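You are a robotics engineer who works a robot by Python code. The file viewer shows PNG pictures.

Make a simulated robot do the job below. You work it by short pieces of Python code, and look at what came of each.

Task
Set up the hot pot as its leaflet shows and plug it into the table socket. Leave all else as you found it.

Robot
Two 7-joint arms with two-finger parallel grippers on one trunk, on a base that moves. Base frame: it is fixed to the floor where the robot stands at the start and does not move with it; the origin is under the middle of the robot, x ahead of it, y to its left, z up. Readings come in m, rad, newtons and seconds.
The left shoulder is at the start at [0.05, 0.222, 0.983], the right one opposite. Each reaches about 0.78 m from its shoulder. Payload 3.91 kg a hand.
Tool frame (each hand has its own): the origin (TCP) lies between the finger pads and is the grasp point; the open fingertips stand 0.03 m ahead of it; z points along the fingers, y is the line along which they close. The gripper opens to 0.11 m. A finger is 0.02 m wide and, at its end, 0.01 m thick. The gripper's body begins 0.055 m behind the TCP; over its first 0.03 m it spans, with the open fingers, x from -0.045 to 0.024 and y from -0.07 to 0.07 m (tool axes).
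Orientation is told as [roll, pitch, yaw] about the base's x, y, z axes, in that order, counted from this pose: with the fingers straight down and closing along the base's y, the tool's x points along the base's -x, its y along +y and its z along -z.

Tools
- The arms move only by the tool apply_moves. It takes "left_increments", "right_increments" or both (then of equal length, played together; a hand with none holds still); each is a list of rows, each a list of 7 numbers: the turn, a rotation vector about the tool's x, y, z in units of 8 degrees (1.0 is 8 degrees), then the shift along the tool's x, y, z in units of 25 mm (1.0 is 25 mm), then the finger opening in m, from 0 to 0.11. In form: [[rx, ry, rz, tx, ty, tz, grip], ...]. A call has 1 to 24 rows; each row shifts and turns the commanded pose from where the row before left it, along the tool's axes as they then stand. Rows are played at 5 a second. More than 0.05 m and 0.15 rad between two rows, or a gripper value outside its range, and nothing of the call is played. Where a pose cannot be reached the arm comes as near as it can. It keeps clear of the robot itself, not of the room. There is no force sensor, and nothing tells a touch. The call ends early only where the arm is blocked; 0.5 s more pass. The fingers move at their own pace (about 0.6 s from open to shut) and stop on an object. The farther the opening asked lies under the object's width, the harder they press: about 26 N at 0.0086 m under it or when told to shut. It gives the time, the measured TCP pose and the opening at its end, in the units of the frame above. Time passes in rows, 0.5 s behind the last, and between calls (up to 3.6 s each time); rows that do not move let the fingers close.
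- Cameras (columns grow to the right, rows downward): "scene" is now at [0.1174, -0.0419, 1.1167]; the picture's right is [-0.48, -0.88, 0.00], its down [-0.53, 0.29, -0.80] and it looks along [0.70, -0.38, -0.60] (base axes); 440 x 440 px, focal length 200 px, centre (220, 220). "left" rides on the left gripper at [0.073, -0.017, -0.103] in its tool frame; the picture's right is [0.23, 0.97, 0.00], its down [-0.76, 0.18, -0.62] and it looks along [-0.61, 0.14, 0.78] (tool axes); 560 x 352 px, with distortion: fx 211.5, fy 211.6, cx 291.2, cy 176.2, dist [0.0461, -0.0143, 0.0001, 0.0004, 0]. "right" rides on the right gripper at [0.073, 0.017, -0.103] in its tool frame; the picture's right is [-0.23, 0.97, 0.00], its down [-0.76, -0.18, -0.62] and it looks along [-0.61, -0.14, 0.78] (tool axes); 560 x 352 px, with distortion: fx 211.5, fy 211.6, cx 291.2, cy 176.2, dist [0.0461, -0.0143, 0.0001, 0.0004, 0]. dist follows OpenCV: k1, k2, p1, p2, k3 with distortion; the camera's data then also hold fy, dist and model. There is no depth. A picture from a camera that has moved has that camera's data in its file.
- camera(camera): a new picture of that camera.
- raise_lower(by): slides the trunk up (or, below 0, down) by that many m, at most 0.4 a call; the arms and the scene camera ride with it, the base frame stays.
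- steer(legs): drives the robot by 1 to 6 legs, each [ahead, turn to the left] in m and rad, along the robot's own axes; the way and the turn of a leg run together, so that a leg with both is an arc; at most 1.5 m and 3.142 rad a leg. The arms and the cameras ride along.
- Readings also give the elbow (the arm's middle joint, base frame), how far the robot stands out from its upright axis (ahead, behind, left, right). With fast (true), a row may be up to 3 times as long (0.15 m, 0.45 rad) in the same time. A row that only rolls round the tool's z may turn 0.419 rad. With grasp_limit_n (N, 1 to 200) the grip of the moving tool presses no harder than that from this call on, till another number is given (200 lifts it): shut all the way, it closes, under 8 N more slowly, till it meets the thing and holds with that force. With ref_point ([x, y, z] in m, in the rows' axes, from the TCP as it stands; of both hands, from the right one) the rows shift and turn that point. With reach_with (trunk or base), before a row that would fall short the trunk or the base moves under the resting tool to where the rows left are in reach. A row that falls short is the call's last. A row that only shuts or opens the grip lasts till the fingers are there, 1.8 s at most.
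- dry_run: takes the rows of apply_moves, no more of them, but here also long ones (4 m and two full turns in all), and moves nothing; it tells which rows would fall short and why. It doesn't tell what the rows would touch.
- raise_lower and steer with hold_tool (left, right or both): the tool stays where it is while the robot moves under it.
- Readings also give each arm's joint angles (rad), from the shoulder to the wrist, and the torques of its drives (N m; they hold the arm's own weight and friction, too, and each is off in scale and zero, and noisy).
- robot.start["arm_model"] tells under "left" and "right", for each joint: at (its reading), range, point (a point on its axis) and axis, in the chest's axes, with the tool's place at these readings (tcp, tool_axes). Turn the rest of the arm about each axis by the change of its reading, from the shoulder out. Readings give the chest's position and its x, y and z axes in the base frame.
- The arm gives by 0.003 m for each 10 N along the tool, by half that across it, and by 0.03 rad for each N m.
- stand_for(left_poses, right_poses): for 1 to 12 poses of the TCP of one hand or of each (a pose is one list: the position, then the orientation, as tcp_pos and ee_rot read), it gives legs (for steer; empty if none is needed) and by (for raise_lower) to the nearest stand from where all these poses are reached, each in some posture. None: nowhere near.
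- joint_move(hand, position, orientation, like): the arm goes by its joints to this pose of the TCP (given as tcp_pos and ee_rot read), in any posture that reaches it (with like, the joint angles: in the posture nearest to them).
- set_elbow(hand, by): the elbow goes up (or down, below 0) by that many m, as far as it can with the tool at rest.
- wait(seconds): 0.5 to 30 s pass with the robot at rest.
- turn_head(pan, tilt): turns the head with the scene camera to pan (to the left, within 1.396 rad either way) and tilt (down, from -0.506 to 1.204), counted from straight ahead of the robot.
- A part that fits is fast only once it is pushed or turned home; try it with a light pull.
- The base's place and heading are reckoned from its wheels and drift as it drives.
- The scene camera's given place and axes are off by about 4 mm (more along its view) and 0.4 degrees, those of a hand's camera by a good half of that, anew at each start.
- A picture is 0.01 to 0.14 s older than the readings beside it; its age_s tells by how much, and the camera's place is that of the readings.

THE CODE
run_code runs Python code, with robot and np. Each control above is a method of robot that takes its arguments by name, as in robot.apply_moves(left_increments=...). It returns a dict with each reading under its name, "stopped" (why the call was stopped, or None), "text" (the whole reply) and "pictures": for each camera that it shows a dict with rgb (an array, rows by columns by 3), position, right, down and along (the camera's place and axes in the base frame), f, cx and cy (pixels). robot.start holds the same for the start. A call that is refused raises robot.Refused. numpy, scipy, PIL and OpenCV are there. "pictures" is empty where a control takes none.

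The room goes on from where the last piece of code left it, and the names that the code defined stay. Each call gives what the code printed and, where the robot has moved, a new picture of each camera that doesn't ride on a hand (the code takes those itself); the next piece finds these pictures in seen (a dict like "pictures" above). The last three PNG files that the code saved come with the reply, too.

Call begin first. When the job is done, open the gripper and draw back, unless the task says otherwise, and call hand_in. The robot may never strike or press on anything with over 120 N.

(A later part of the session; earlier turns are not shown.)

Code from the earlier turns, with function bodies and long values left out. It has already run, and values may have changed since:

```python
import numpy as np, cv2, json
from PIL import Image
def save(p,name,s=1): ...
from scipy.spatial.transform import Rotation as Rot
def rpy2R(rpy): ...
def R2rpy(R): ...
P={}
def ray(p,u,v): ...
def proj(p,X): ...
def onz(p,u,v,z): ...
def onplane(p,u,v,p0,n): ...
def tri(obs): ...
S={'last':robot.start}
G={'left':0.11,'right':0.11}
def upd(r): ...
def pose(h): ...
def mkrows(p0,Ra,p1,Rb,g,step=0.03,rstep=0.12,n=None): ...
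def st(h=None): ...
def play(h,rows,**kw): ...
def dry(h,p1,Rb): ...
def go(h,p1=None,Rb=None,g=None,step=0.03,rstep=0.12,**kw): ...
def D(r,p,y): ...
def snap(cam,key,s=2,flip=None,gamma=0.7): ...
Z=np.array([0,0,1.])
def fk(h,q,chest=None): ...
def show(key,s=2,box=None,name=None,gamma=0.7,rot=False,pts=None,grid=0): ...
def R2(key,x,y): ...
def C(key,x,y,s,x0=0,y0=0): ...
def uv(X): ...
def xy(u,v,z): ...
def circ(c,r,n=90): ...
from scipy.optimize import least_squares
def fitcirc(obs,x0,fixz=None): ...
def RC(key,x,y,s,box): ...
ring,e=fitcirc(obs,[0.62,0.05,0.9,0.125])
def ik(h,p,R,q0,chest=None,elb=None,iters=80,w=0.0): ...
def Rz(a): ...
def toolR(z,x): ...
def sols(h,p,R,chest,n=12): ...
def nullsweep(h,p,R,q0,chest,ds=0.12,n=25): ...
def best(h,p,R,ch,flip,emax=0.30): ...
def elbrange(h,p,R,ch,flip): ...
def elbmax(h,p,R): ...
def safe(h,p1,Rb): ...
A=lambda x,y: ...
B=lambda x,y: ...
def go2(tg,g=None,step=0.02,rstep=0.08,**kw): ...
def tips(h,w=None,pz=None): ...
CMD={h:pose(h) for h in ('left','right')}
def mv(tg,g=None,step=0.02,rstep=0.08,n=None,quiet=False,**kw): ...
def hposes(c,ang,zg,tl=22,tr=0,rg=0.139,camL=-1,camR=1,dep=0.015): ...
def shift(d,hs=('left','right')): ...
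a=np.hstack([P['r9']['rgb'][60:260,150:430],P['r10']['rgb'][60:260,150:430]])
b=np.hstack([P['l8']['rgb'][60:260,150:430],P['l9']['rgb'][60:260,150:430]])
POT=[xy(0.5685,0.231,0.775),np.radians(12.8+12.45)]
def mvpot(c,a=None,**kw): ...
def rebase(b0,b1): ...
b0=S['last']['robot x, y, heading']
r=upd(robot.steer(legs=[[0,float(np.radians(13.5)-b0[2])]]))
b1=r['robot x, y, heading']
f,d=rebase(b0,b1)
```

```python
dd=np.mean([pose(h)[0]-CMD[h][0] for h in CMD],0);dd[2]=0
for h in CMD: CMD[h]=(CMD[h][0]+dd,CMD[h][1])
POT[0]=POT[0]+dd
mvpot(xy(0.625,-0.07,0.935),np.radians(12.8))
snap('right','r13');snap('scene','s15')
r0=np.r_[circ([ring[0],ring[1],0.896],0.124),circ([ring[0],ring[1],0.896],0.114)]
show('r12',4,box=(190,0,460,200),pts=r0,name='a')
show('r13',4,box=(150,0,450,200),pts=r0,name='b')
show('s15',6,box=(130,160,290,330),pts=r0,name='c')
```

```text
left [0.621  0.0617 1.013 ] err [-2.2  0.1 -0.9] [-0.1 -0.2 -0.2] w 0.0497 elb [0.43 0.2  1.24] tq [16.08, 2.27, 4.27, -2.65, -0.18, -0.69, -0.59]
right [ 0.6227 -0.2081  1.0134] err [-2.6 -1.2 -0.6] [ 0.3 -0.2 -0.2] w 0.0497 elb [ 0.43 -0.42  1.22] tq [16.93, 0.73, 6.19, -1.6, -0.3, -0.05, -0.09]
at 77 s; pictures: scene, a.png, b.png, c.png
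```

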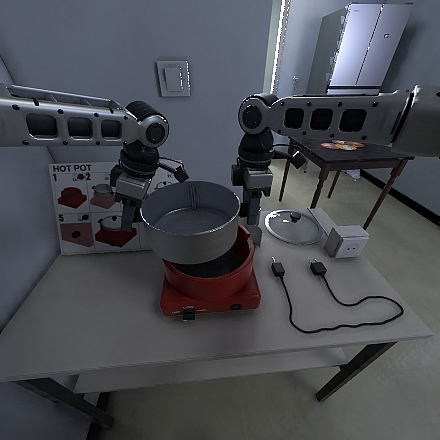

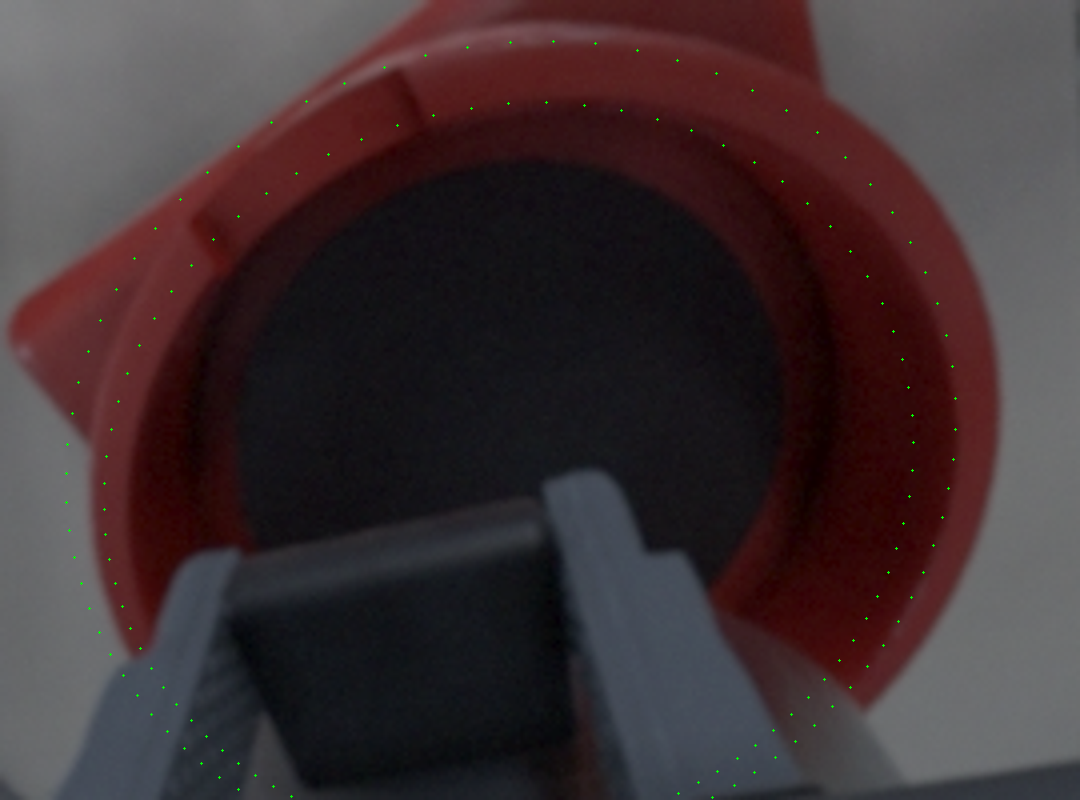

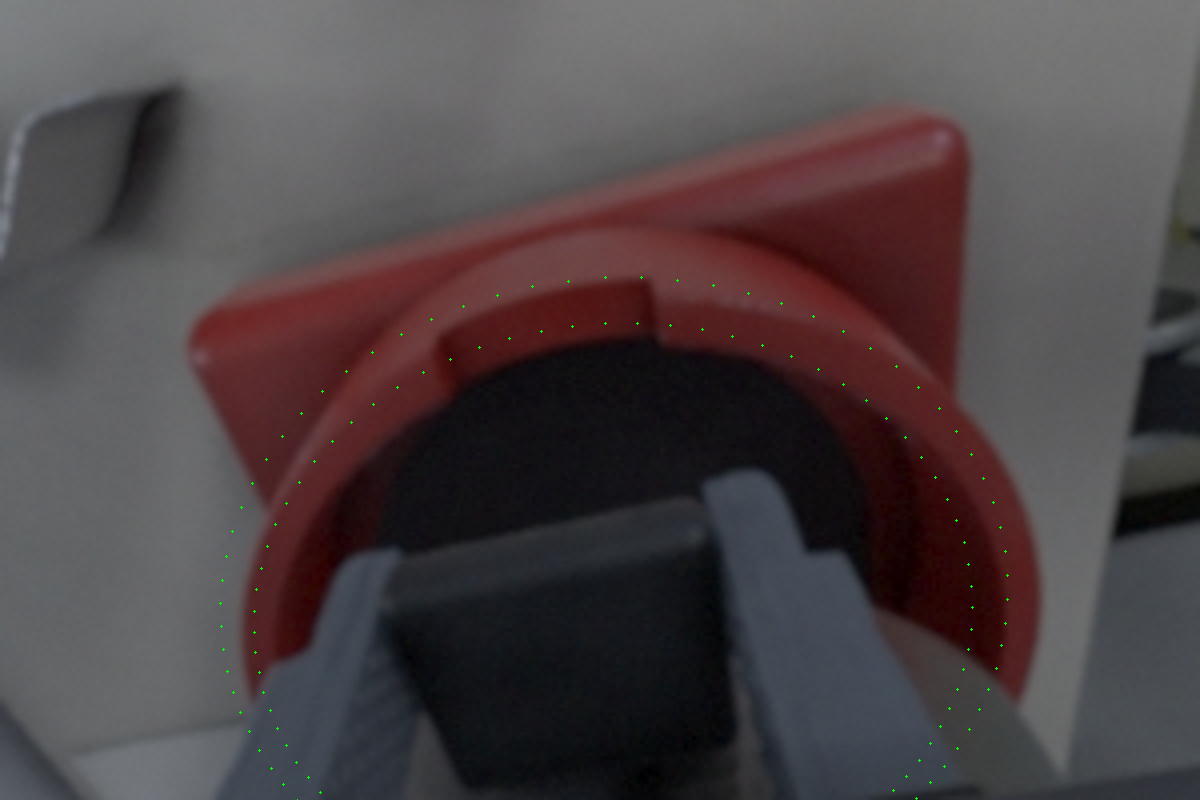

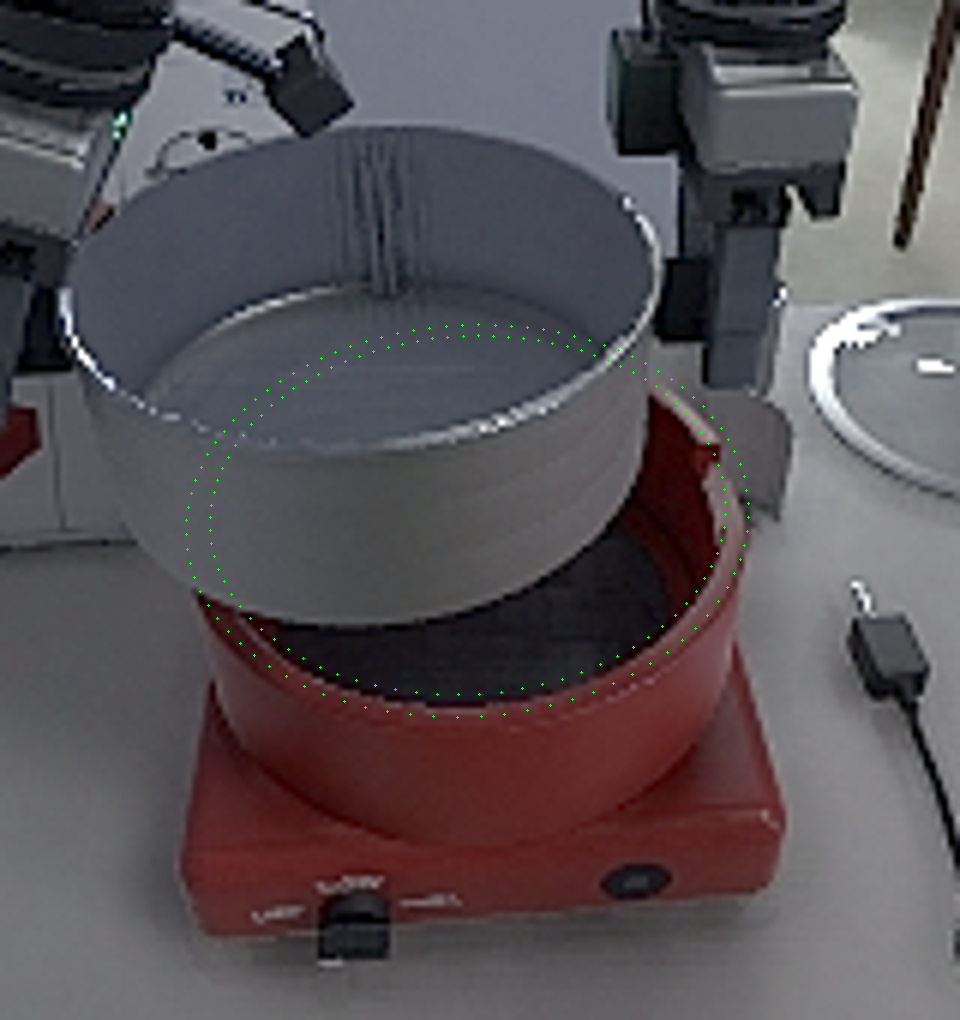

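```python
a=lambda x,y:C('r12',x,y,4,190,0);b=lambda x,y:C('r13',x,y,4,150,0)
outer=[a(x,y) for x,y in [(90,470),(97,560),(130,650),(870,128),(950,220),(1000,390),(980,520),(930,620),(870,705)]]+[b(x,y) for x,y in [(240,630),(250,700),(255,540),(1010,470),(1042,600),(1022,698)]]
inner=[a(x,y) for x,y in [(127,490),(140,400),(180,315),(500,108),(600,98),(720,122),(850,200),(930,310),(955,430),(935,540)]]+[b(x,y) for x,y in [(277,620),(300,540),(360,455),(700,348),(800,375),(900,425),(970,510),(1003,620)]]
def fit2(outer,inner,x0,fixz=None):
    def res(x):
        z=x[2] if fixz is None else fixz
        return [np.linalg.norm(onz(P[k],u,v,z)[:2]-x[:2])-x[3] for k,u,v in outer]+[np.linalg.norm(onz(P[k],u,v,z)[:2]-x[:2])-x[4] for k,u,v in inner]+[1e-3*(x[2]-z)]
    s=least_squares(res,x0);return s.x,np.abs(s.fun).max()
for z in (None,0.892,0.896,0.90):
    x,e=fit2(outer,inner,[0.63,0.03,0.896,0.124,0.114],z);print(z,uv(x[:3]),x[3:],e)
for n,o in dict(near_in=[a(430,130),b(660,345)],near_out=[a(400,68),b(650,280)],far_in=[a(218,275),b(447,400)],far_out=[a(188,222),b(435,345)]).items():
    print(n,uv(tri(o)[0]),[uv(onz(P[k],u,v,0.896)) for k,u,v in o])
print('base edge',[uv(onz(P[k],u,v,0.82)) for k,u,v in [b(250,290),b(880,110)]])
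print('corner',uv(tri([a(20,350),b(198,358)])[0]))
```

```text
None [ 0.623  -0.1118  0.9081] [0.12   0.1099] 0.0022771356510287305
0.892 [ 0.6247 -0.1018  0.892 ] [0.1288 0.1175] 0.003976922675054909
0.896 [ 0.6242 -0.1043  0.896 ] [0.1266 0.1156] 0.0035540800704672443
0.9 [ 0.6238 -0.1068  0.9   ] [0.1244 0.1137] 0.0031315247695247184
near_in [ 0.5966 -0.2167  0.9038] [array([ 0.5959, -0.2162,  0.896 ]), array([ 0.5972, -0.2141,  0.896 ])]
near_out [ 0.5967 -0.2282  0.8918] [array([ 0.5963, -0.2284,  0.896 ]), array([ 0.5972, -0.229 ,  0.896 ])]
far_in [ 0.6497 -0.2173  0.9086] [array([ 0.6526, -0.2164,  0.896 ]), array([ 0.653 , -0.2132,  0.896 ])]
far_out [ 0.6501 -0.2285  0.903 ] [array([ 0.6518, -0.2283,  0.896 ]), array([ 0.6517, -0.2267,  0.896 ])]
base edge [array([ 0.7199, -0.237 ,  0.82  ]), array([ 0.524 , -0.2389,  0.82  ])]
corner [ 0.7404 -0.2241  0.831 ]
at 77 s; pictures: none, as the robot has not moved
```

```python
mvpot(xy(0.625,-0.108,0.935),np.radians(12.8))
mvpot(xy(0.625,-0.108,0.906),step=0.008)
snap('right','r14');snap('scene','s16')
rg_=xy(0.6238,-0.108,0.9)
r0=np.r_[circ(rg_,0.124),circ(rg_,0.114)]
show('r14',4,box=(150,0,450,220),pts=r0,name='b')
show('s16',7,box=(135,165,290,330),name='c')
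```

```text
left [0.6221 0.0238 1.0131] err [-1.1  0.1 -0.8] [-0.1 -0.2 -0.1] w 0.0497 elb [0.43 0.16 1.23] tq [15.59, 1.82, 4.03, -1.9, -0.01, -0.46, -0.55]
right [ 0.6233 -0.2452  1.0138] err [-2.  -0.2 -0.2] [ 0.4 -0.2 -0.1] w 0.0497 elb [ 0.42 -0.44  1.22] tq [16.57, -0.25, 5.95, -1.74, -0.31, 0.19, 0.01]
left [0.6248 0.0236 0.9849] err [ 1.6 -0.1 -0. ] [-0.1 -0.1 -0.1] w 0.0497 elb [0.44 0.17 1.22] tq [16.57, 1.95, 4.41, -1.84, 0.02, -0.54, -0.64]
right [ 0.624  -0.245   0.9844] err [-1.3 -0.1 -0.6] [ 0.4 -0.2 -0.1] w 0.0497 elb [ 0.42 -0.45  1.2 ] tq [16.49, 0.4, 6.41, -1.49, -0.29, 0.34, -0.01]
at 79 s; pictures: scene, s16.png, b.png, c.png
```

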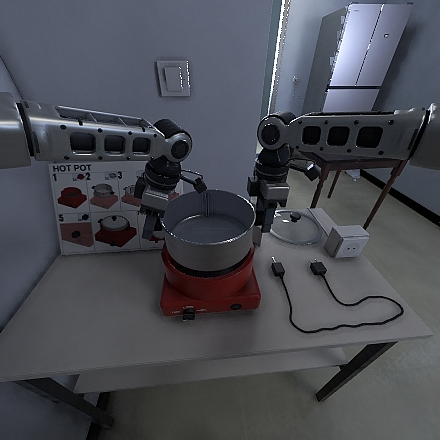

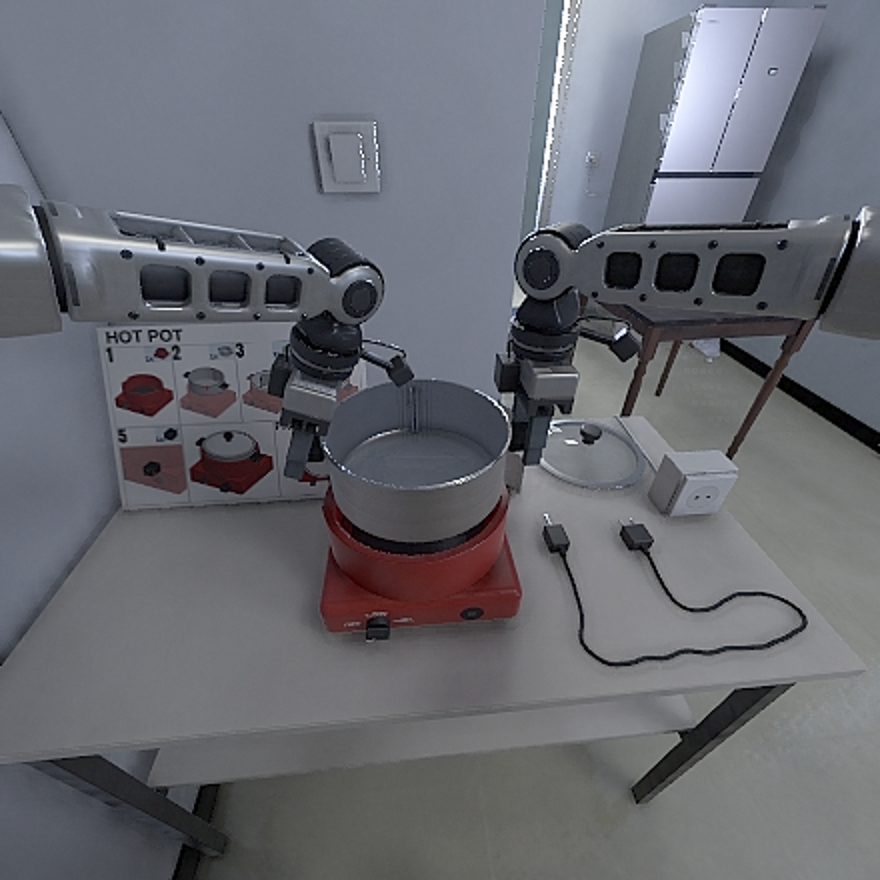

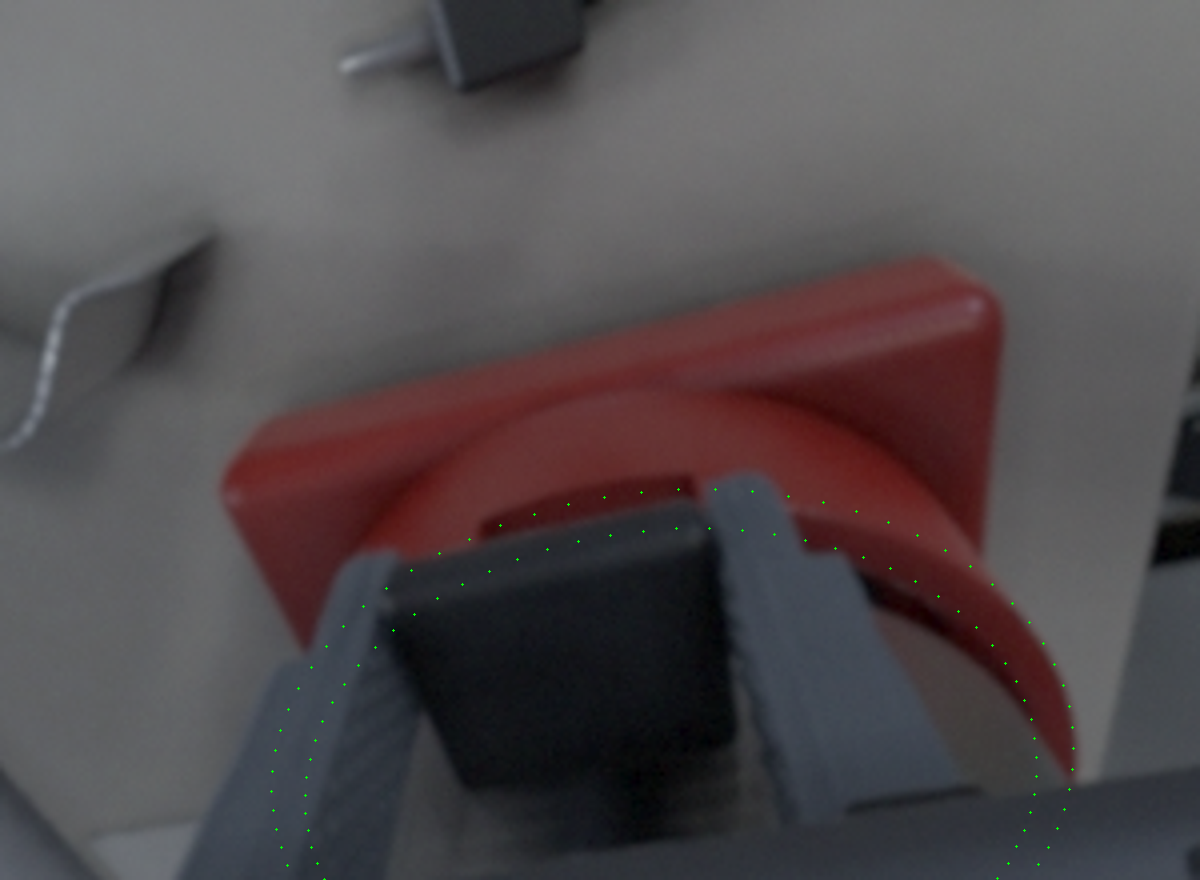

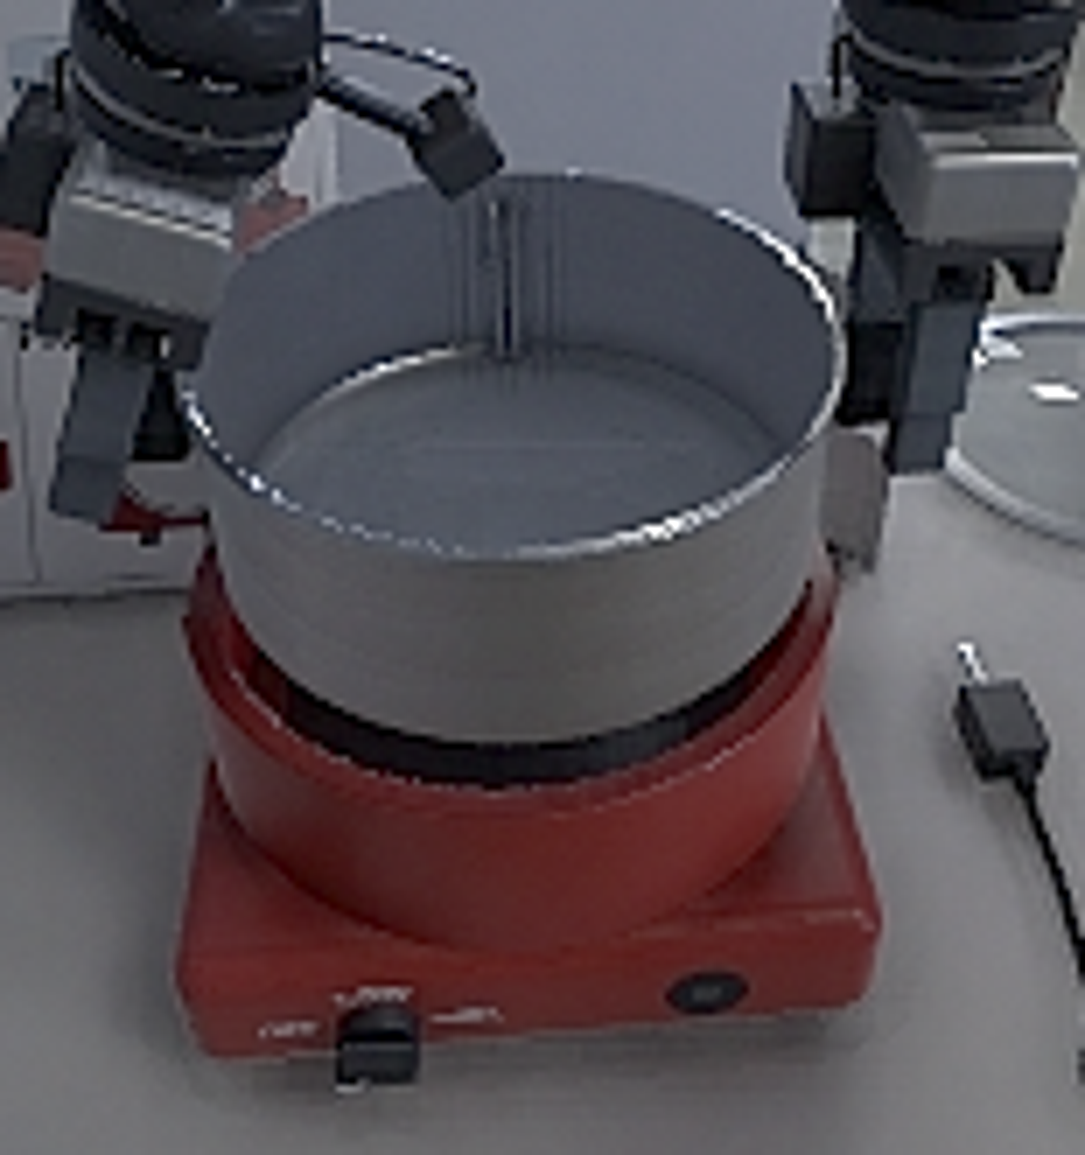

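```python
mvpot(xy(0.625,-0.1072,0.895),step=0.004)
mvpot(xy(0.625,-0.1072,0.885),step=0.004)
snap('right','r15');snap('scene','s17')
show('r15',4,box=(150,0,450,220),name='b')
show('s17',7,box=(135,165,290,330),name='c')
```

```text
left [0.6218 0.0242 0.974 ] err [-1.4 -0.2  0.1] [-0.1 -0.1 -0.2] w 0.0497 elb [0.44 0.17 1.21] tq [15.6, 1.15, 4.08, -2.4, -0.24, -0.66, -0.6]
right [ 0.6241 -0.2451  0.9757] err [-1.2 -0.9  1.7] [ 0.4 -0.2 -0.1] w 0.0497 elb [ 0.42 -0.45  1.2 ] tq [16.36, 0.03, 6.31, -1.84, -0.41, 0.25, -0.08]
left [0.6233 0.0237 0.9639] err [ 0.1 -0.8 -0. ] [-0.1 -0.1 -0.2] w 0.0497 elb [0.44 0.16 1.21] tq [16.18, 2.28, 3.59, -1.36, -0.12, -0.7, -0.54]
right [ 0.625  -0.2437  0.9633] err [-0.3  0.4 -0.7] [ 0.4 -0.2 -0.1] w 0.0497 elb [ 0.42 -0.45  1.19] tq [16.69, 0.2, 6.12, -1.78, -0.5, 0.12, -0.05]
at 81 s; pictures: scene, s17.png, b.png, c.png
```

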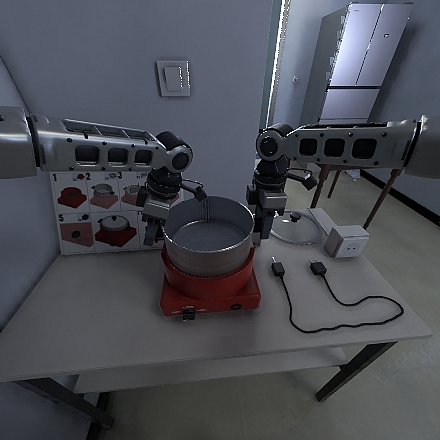

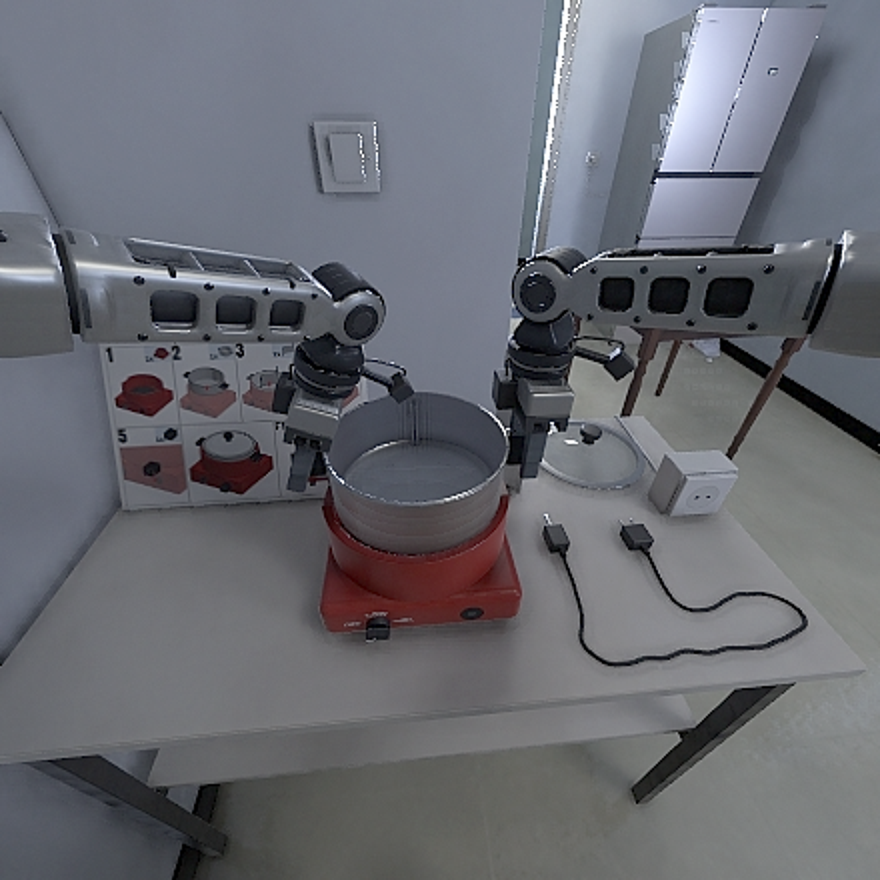

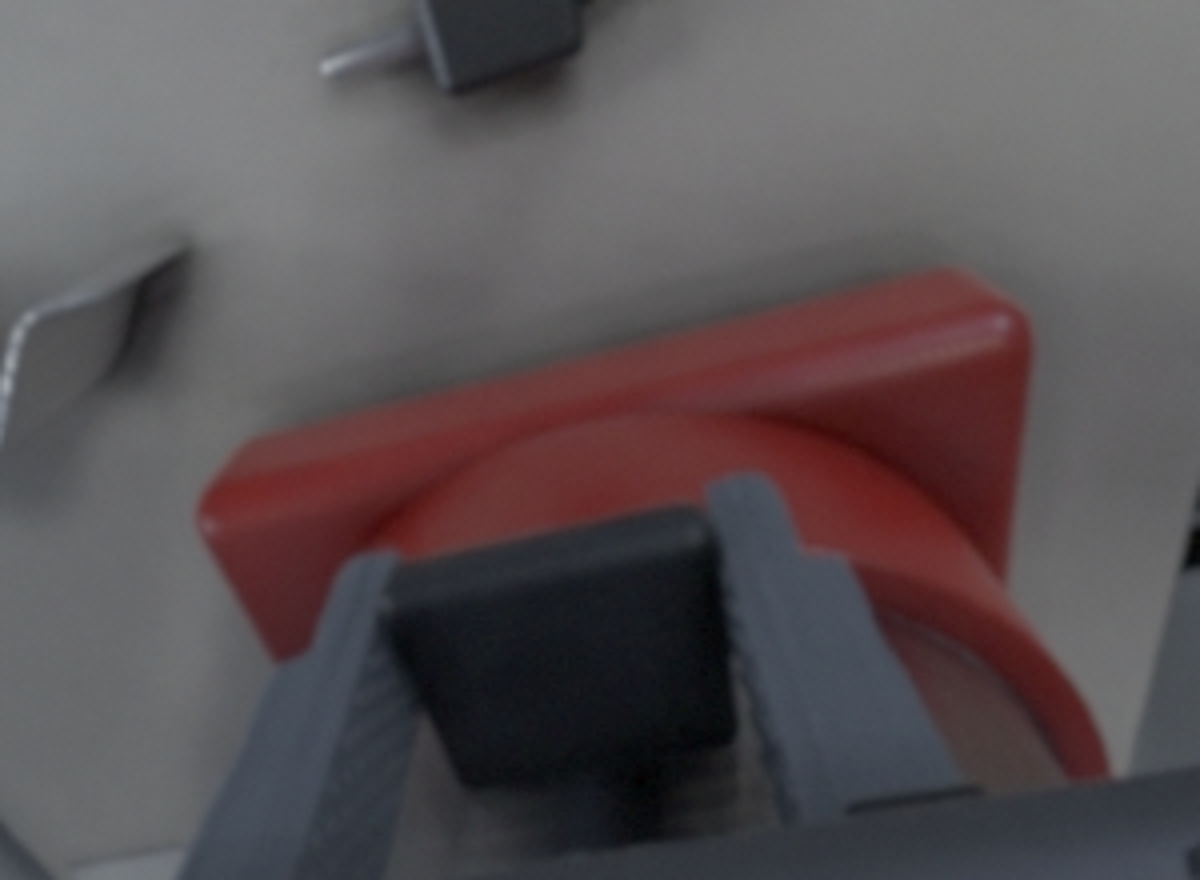

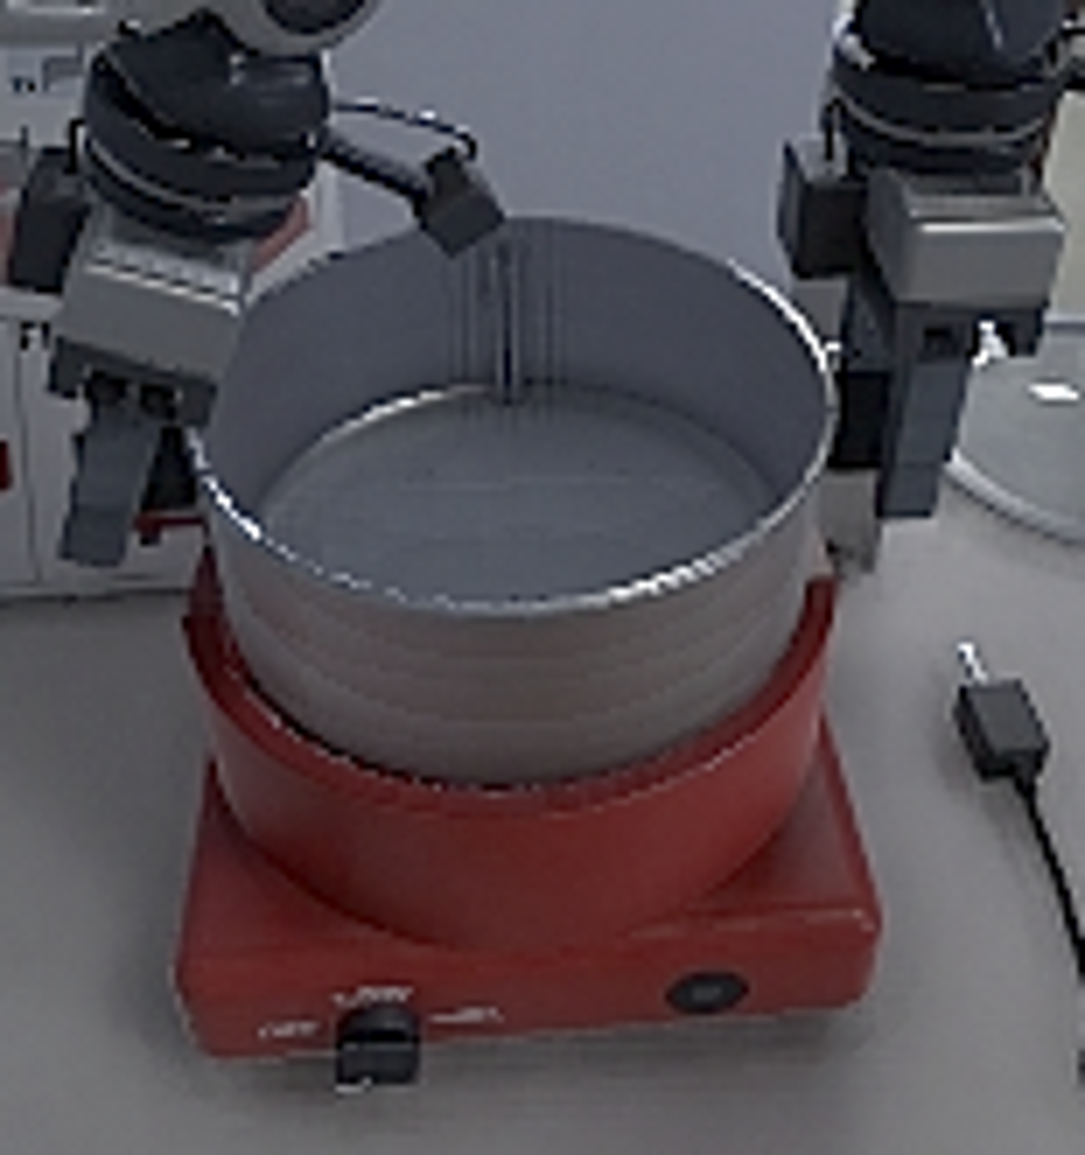

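```python
mvpot(xy(0.625,-0.1072,0.865),step=0.005)
mvpot(xy(0.625,-0.1072,0.845),step=0.005)
snap('right','r16');snap('scene','s18')
show('r16',4,box=(150,0,450,220),name='b')
show('s18',7,box=(135,165,290,330),name='c')
```

```text
left [0.6228 0.026  0.9439] err [-0.4  1.5 -0. ] [-0.1 -0.2 -0.4] w 0.0497 elb [0.44 0.16 1.2 ] tq [15.39, 1.1, 4.43, -1.62, 0.17, -0.32, -0.63]
right [ 0.6237 -0.2433  0.9427] err [-1.6  0.8 -1.3] [ 0.4 -0.1 -0.2] w 0.0497 elb [ 0.42 -0.45  1.18] tq [16.4, 0.12, 5.99, -1.16, -0.43, 0.06, 0.01]
left [0.6228 0.0255 0.9246] err [-0.4  1.1  0.7] [-0.2 -0.2 -0.3] w 0.0497 elb [0.45 0.16 1.19] tq [14.71, 0.19, 5.01, -0.44, 0.43, -0.11, -0.45]
right [ 0.6234 -0.2433  0.9252] err [-1.9  0.9  1.2] [ 0.3 -0.1 -0.2] w 0.0497 elb [ 0.42 -0.45  1.18] tq [16.05, 0.65, 5.1, -1.59, -0.44, -0.28, -0.1]
at 84 s; pictures: scene, s18.png, b.png, c.png
```

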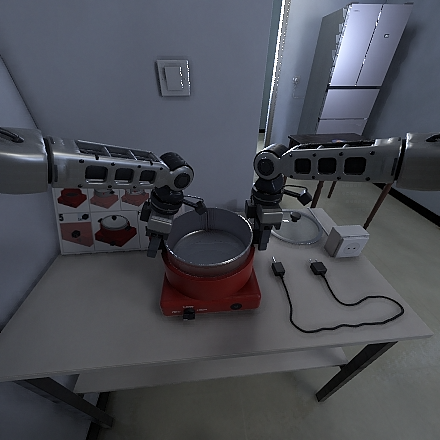

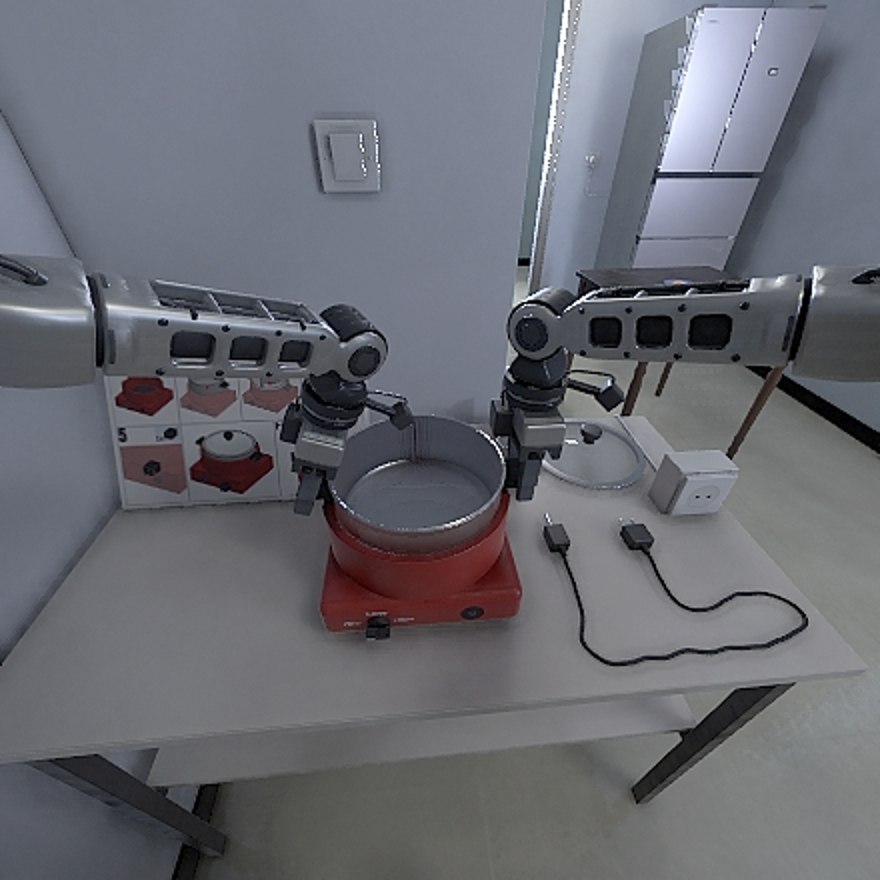

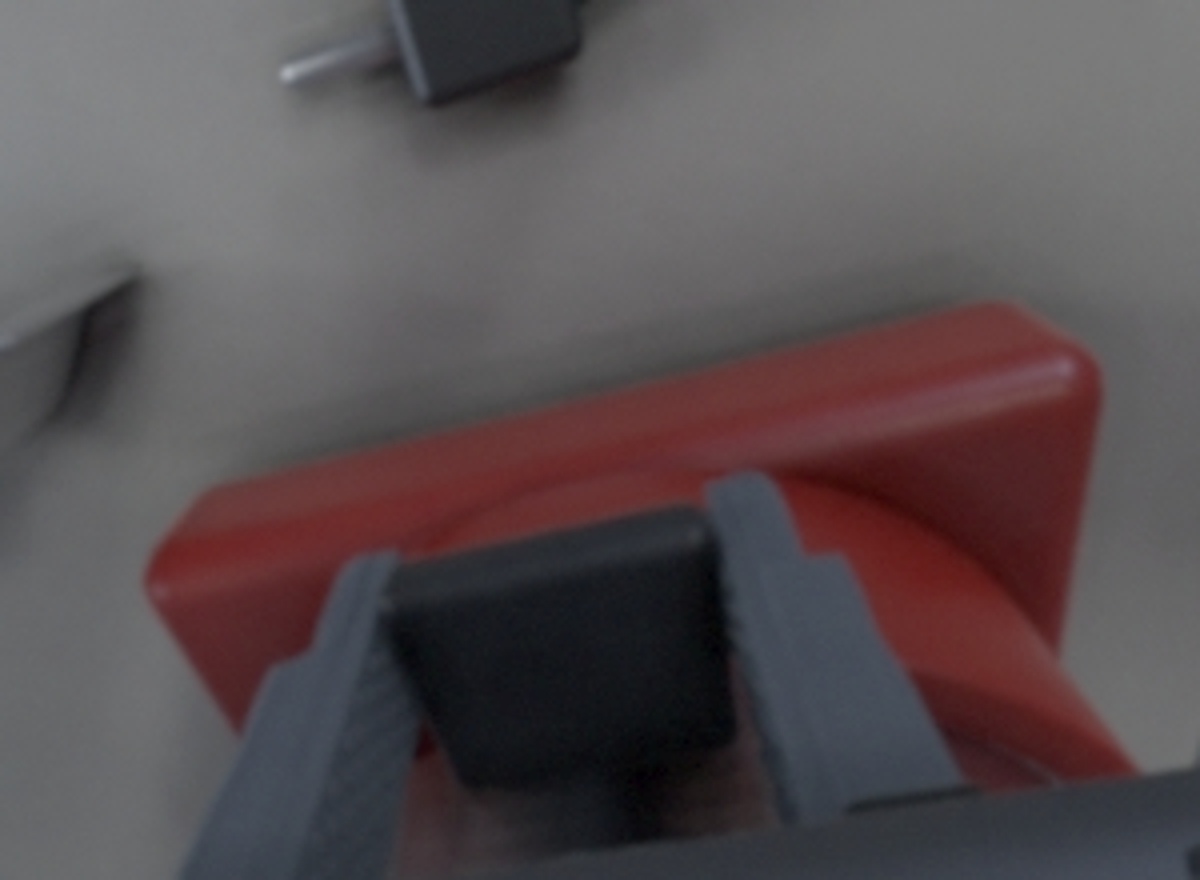

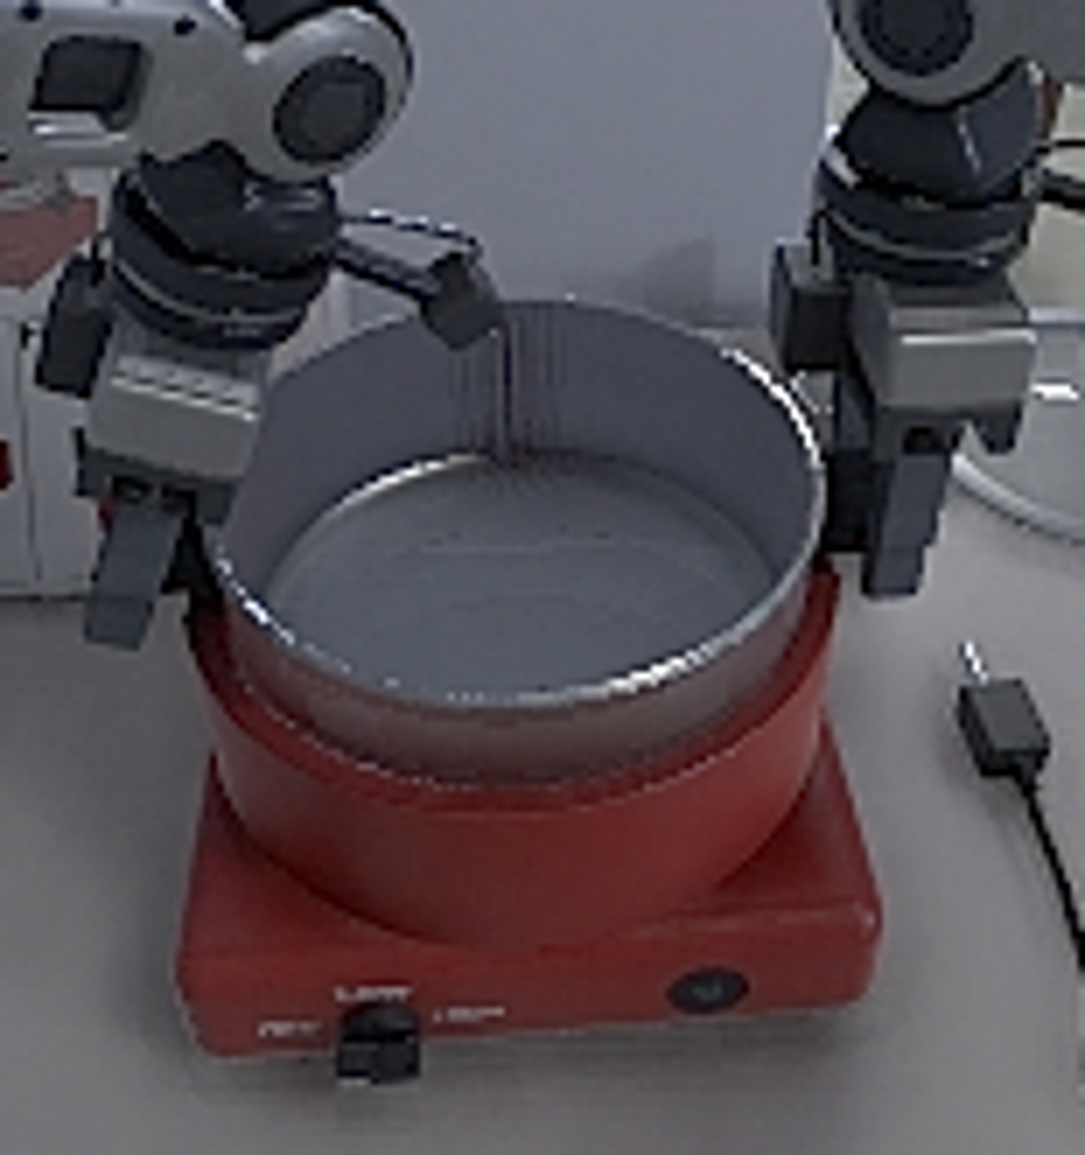

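```python
for z in (0.84,0.835,0.83,0.826):
    print(z);mvpot(xy(0.625,-0.106,z),step=0.003)
snap('right','r17');snap('scene','s19')
show('r17',4,box=(150,0,450,220),name='b')
show('s19',7,box=(135,165,290,330),name='c')
```

```text
0.84
left [0.6222 0.0256 0.9181] err [-1.  -0.1 -0.8] [-0.  -0.2 -0.4] w 0.0497 elb [0.44 0.16 1.19] tq [15.81, 0.71, 4.34, -0.57, 0.17, -0.21, -0.57]
right [ 0.623  -0.2435  0.9184] err [-2.3 -0.5 -0.6] [ 0.3  0.  -0.2] w 0.0497 elb [ 0.42 -0.45  1.17] tq [16.59, 0.74, 6.32, -1.47, -0.34, 0.13, -0.09]
0.835
left [0.6222 0.0252 0.9135] err [-1.  -0.5 -0.4] [-0.1 -0.2 -0.5] w 0.0497 elb [0.45 0.16 1.18] tq [15.89, 1.36, 4.74, -1.36, 0.05, -0.36, -0.46]
right [ 0.6215 -0.2436  0.9143] err [-3.8 -0.7  0.3] [ 0.3  0.  -0.3] w 0.0497 elb [ 0.42 -0.45  1.17] tq [17.19, -0.25, 6.34, -1.29, -0.25, 0.21, -0.05]
0.83
left [0.6217 0.0258 0.9086] err [-1.6  0.2 -0.3] [-0.1 -0.  -0.2] w 0.0497 elb [0.45 0.16 1.19] tq [16.04, 1.7, 4.18, -1.09, -0.05, -0.57, -0.59]
right [ 0.6222 -0.2436  0.9091] err [-3.1 -0.7  0.1] [ 0.3 -0.1 -0.1] w 0.0497 elb [ 0.43 -0.45  1.17] tq [16.94, 0.12, 6.03, -0.97, -0.3, 0.23, -0.05]
0.826
left [0.6222 0.025  0.9053] err [-1.  -0.7  0.4] [-0.1 -0.  -0.2] w 0.0497 elb [0.45 0.16 1.18] tq [15.86, 2.3, 3.48, -1.67, -0.2, -0.78, -0.56]
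right [ 0.6229 -0.2439  0.9052] err [-2.5 -0.9  0.2] [ 0.3 -0.2 -0.2] w 0.0497 elb [ 0.42 -0.44  1.16] tq [16.62, 0.78, 5.75, -1.87, -0.57, -0.15, -0.04]
at 87 s; pictures: scene, s19.png, b.png, c.png
```

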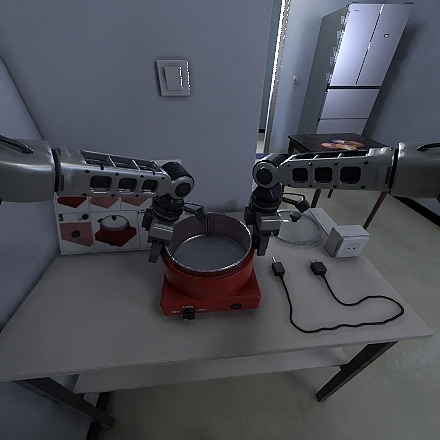

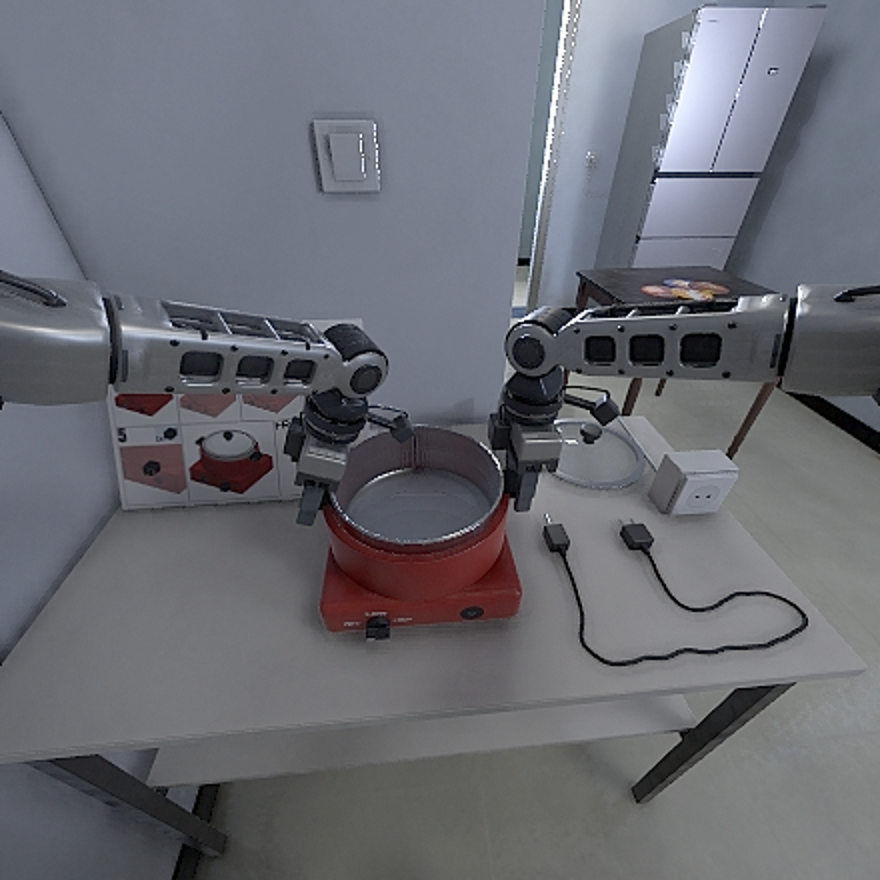

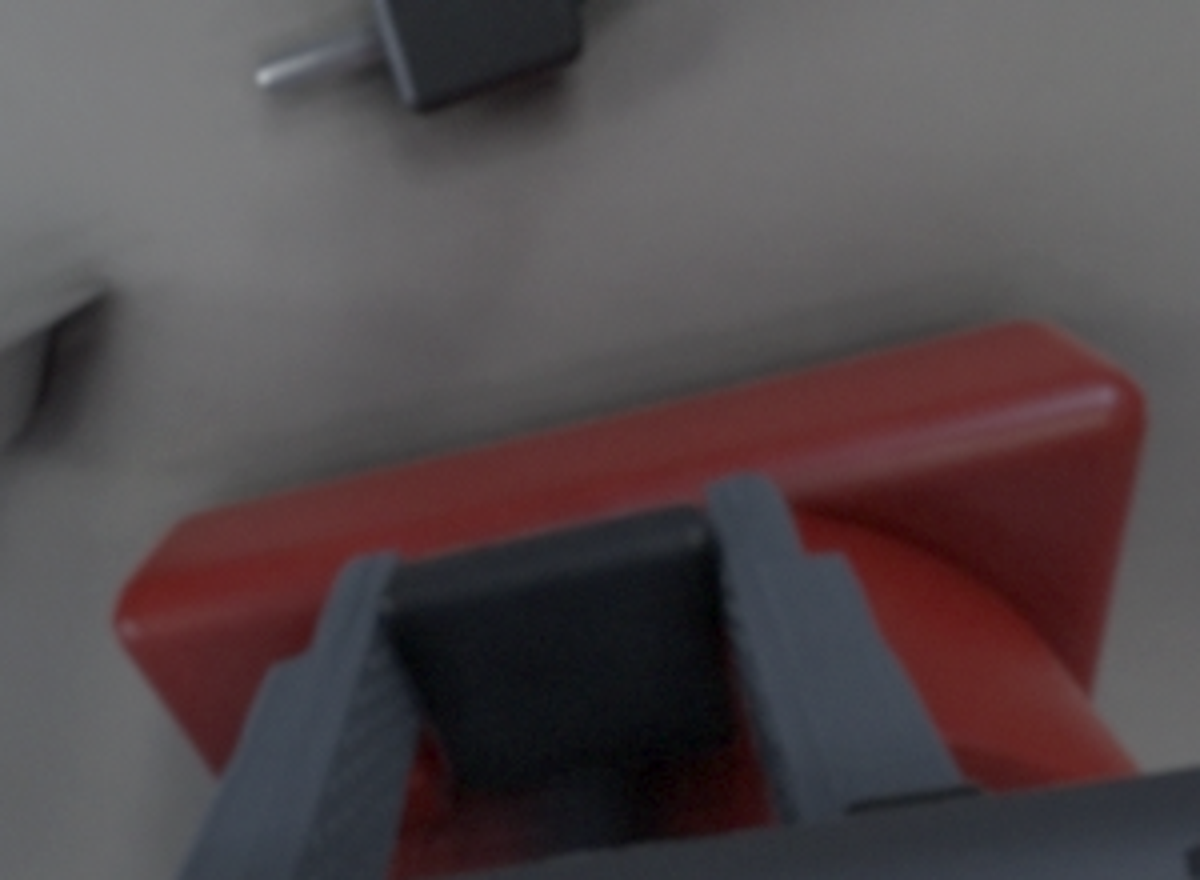

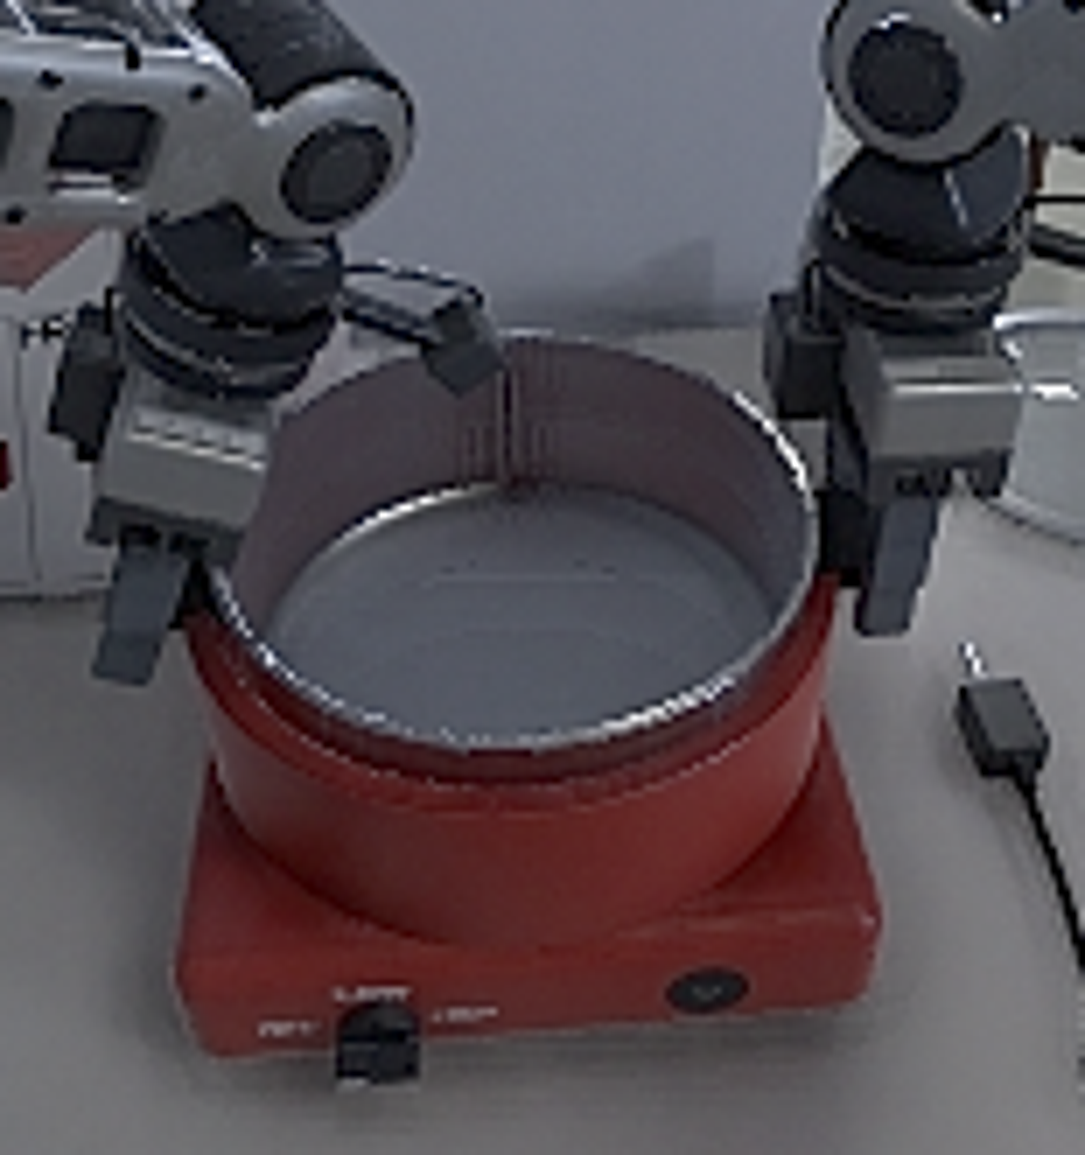

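```python
for z in (0.824,0.822,0.820,0.818,0.816,0.814):
    print(z);r=mvpot(xy(0.625,-0.106,z),step=0.003)
    if r['left_joint torques'][0]<13.3 and r['right_joint torques'][0]<14.0 or min(r['left_joint torques'][0],r['right_joint torques'][0])<11: break
snap('right','r18');snap('scene','s20')
show('r18',4,box=(150,0,450,220),name='b')
show('s20',7,box=(135,165,290,330),name='c')
```

```text
0.824
left [0.6229 0.0259 0.9043] err [-0.3  0.3  1.4] [-0.3 -0.1 -0.4] w 0.0497 elb [0.44 0.16 1.18] tq [14.92, 2.28, 3.21, -1.53, -0.13, -0.52, -0.52]
right [ 0.6229 -0.2437  0.9053] err [-2.4 -0.7  2.3] [ 0.1 -0.  -0.3] w 0.0497 elb [ 0.43 -0.44  1.16] tq [14.76, -0.21, 5.25, -1.1, -0.22, 0.13, -0.12]
0.822
left [0.6227 0.0261 0.9041] err [-0.6  0.5  3.2] [-0.3 -0.1 -0.4] w 0.0497 elb [0.44 0.16 1.18] tq [13.13, 0.83, 2.78, -1.56, -0.11, -0.2, -0.53]
right [ 0.623  -0.2435  0.9053] err [-2.3 -0.5  4.3] [ 0.1 -0.  -0.2] w 0.0497 elb [ 0.43 -0.45  1.17] tq [12.91, -0.41, 4.29, -0.93, 0.04, 0.04, -0.12]
at 88 s; pictures: scene, s20.png, b.png, c.png
```

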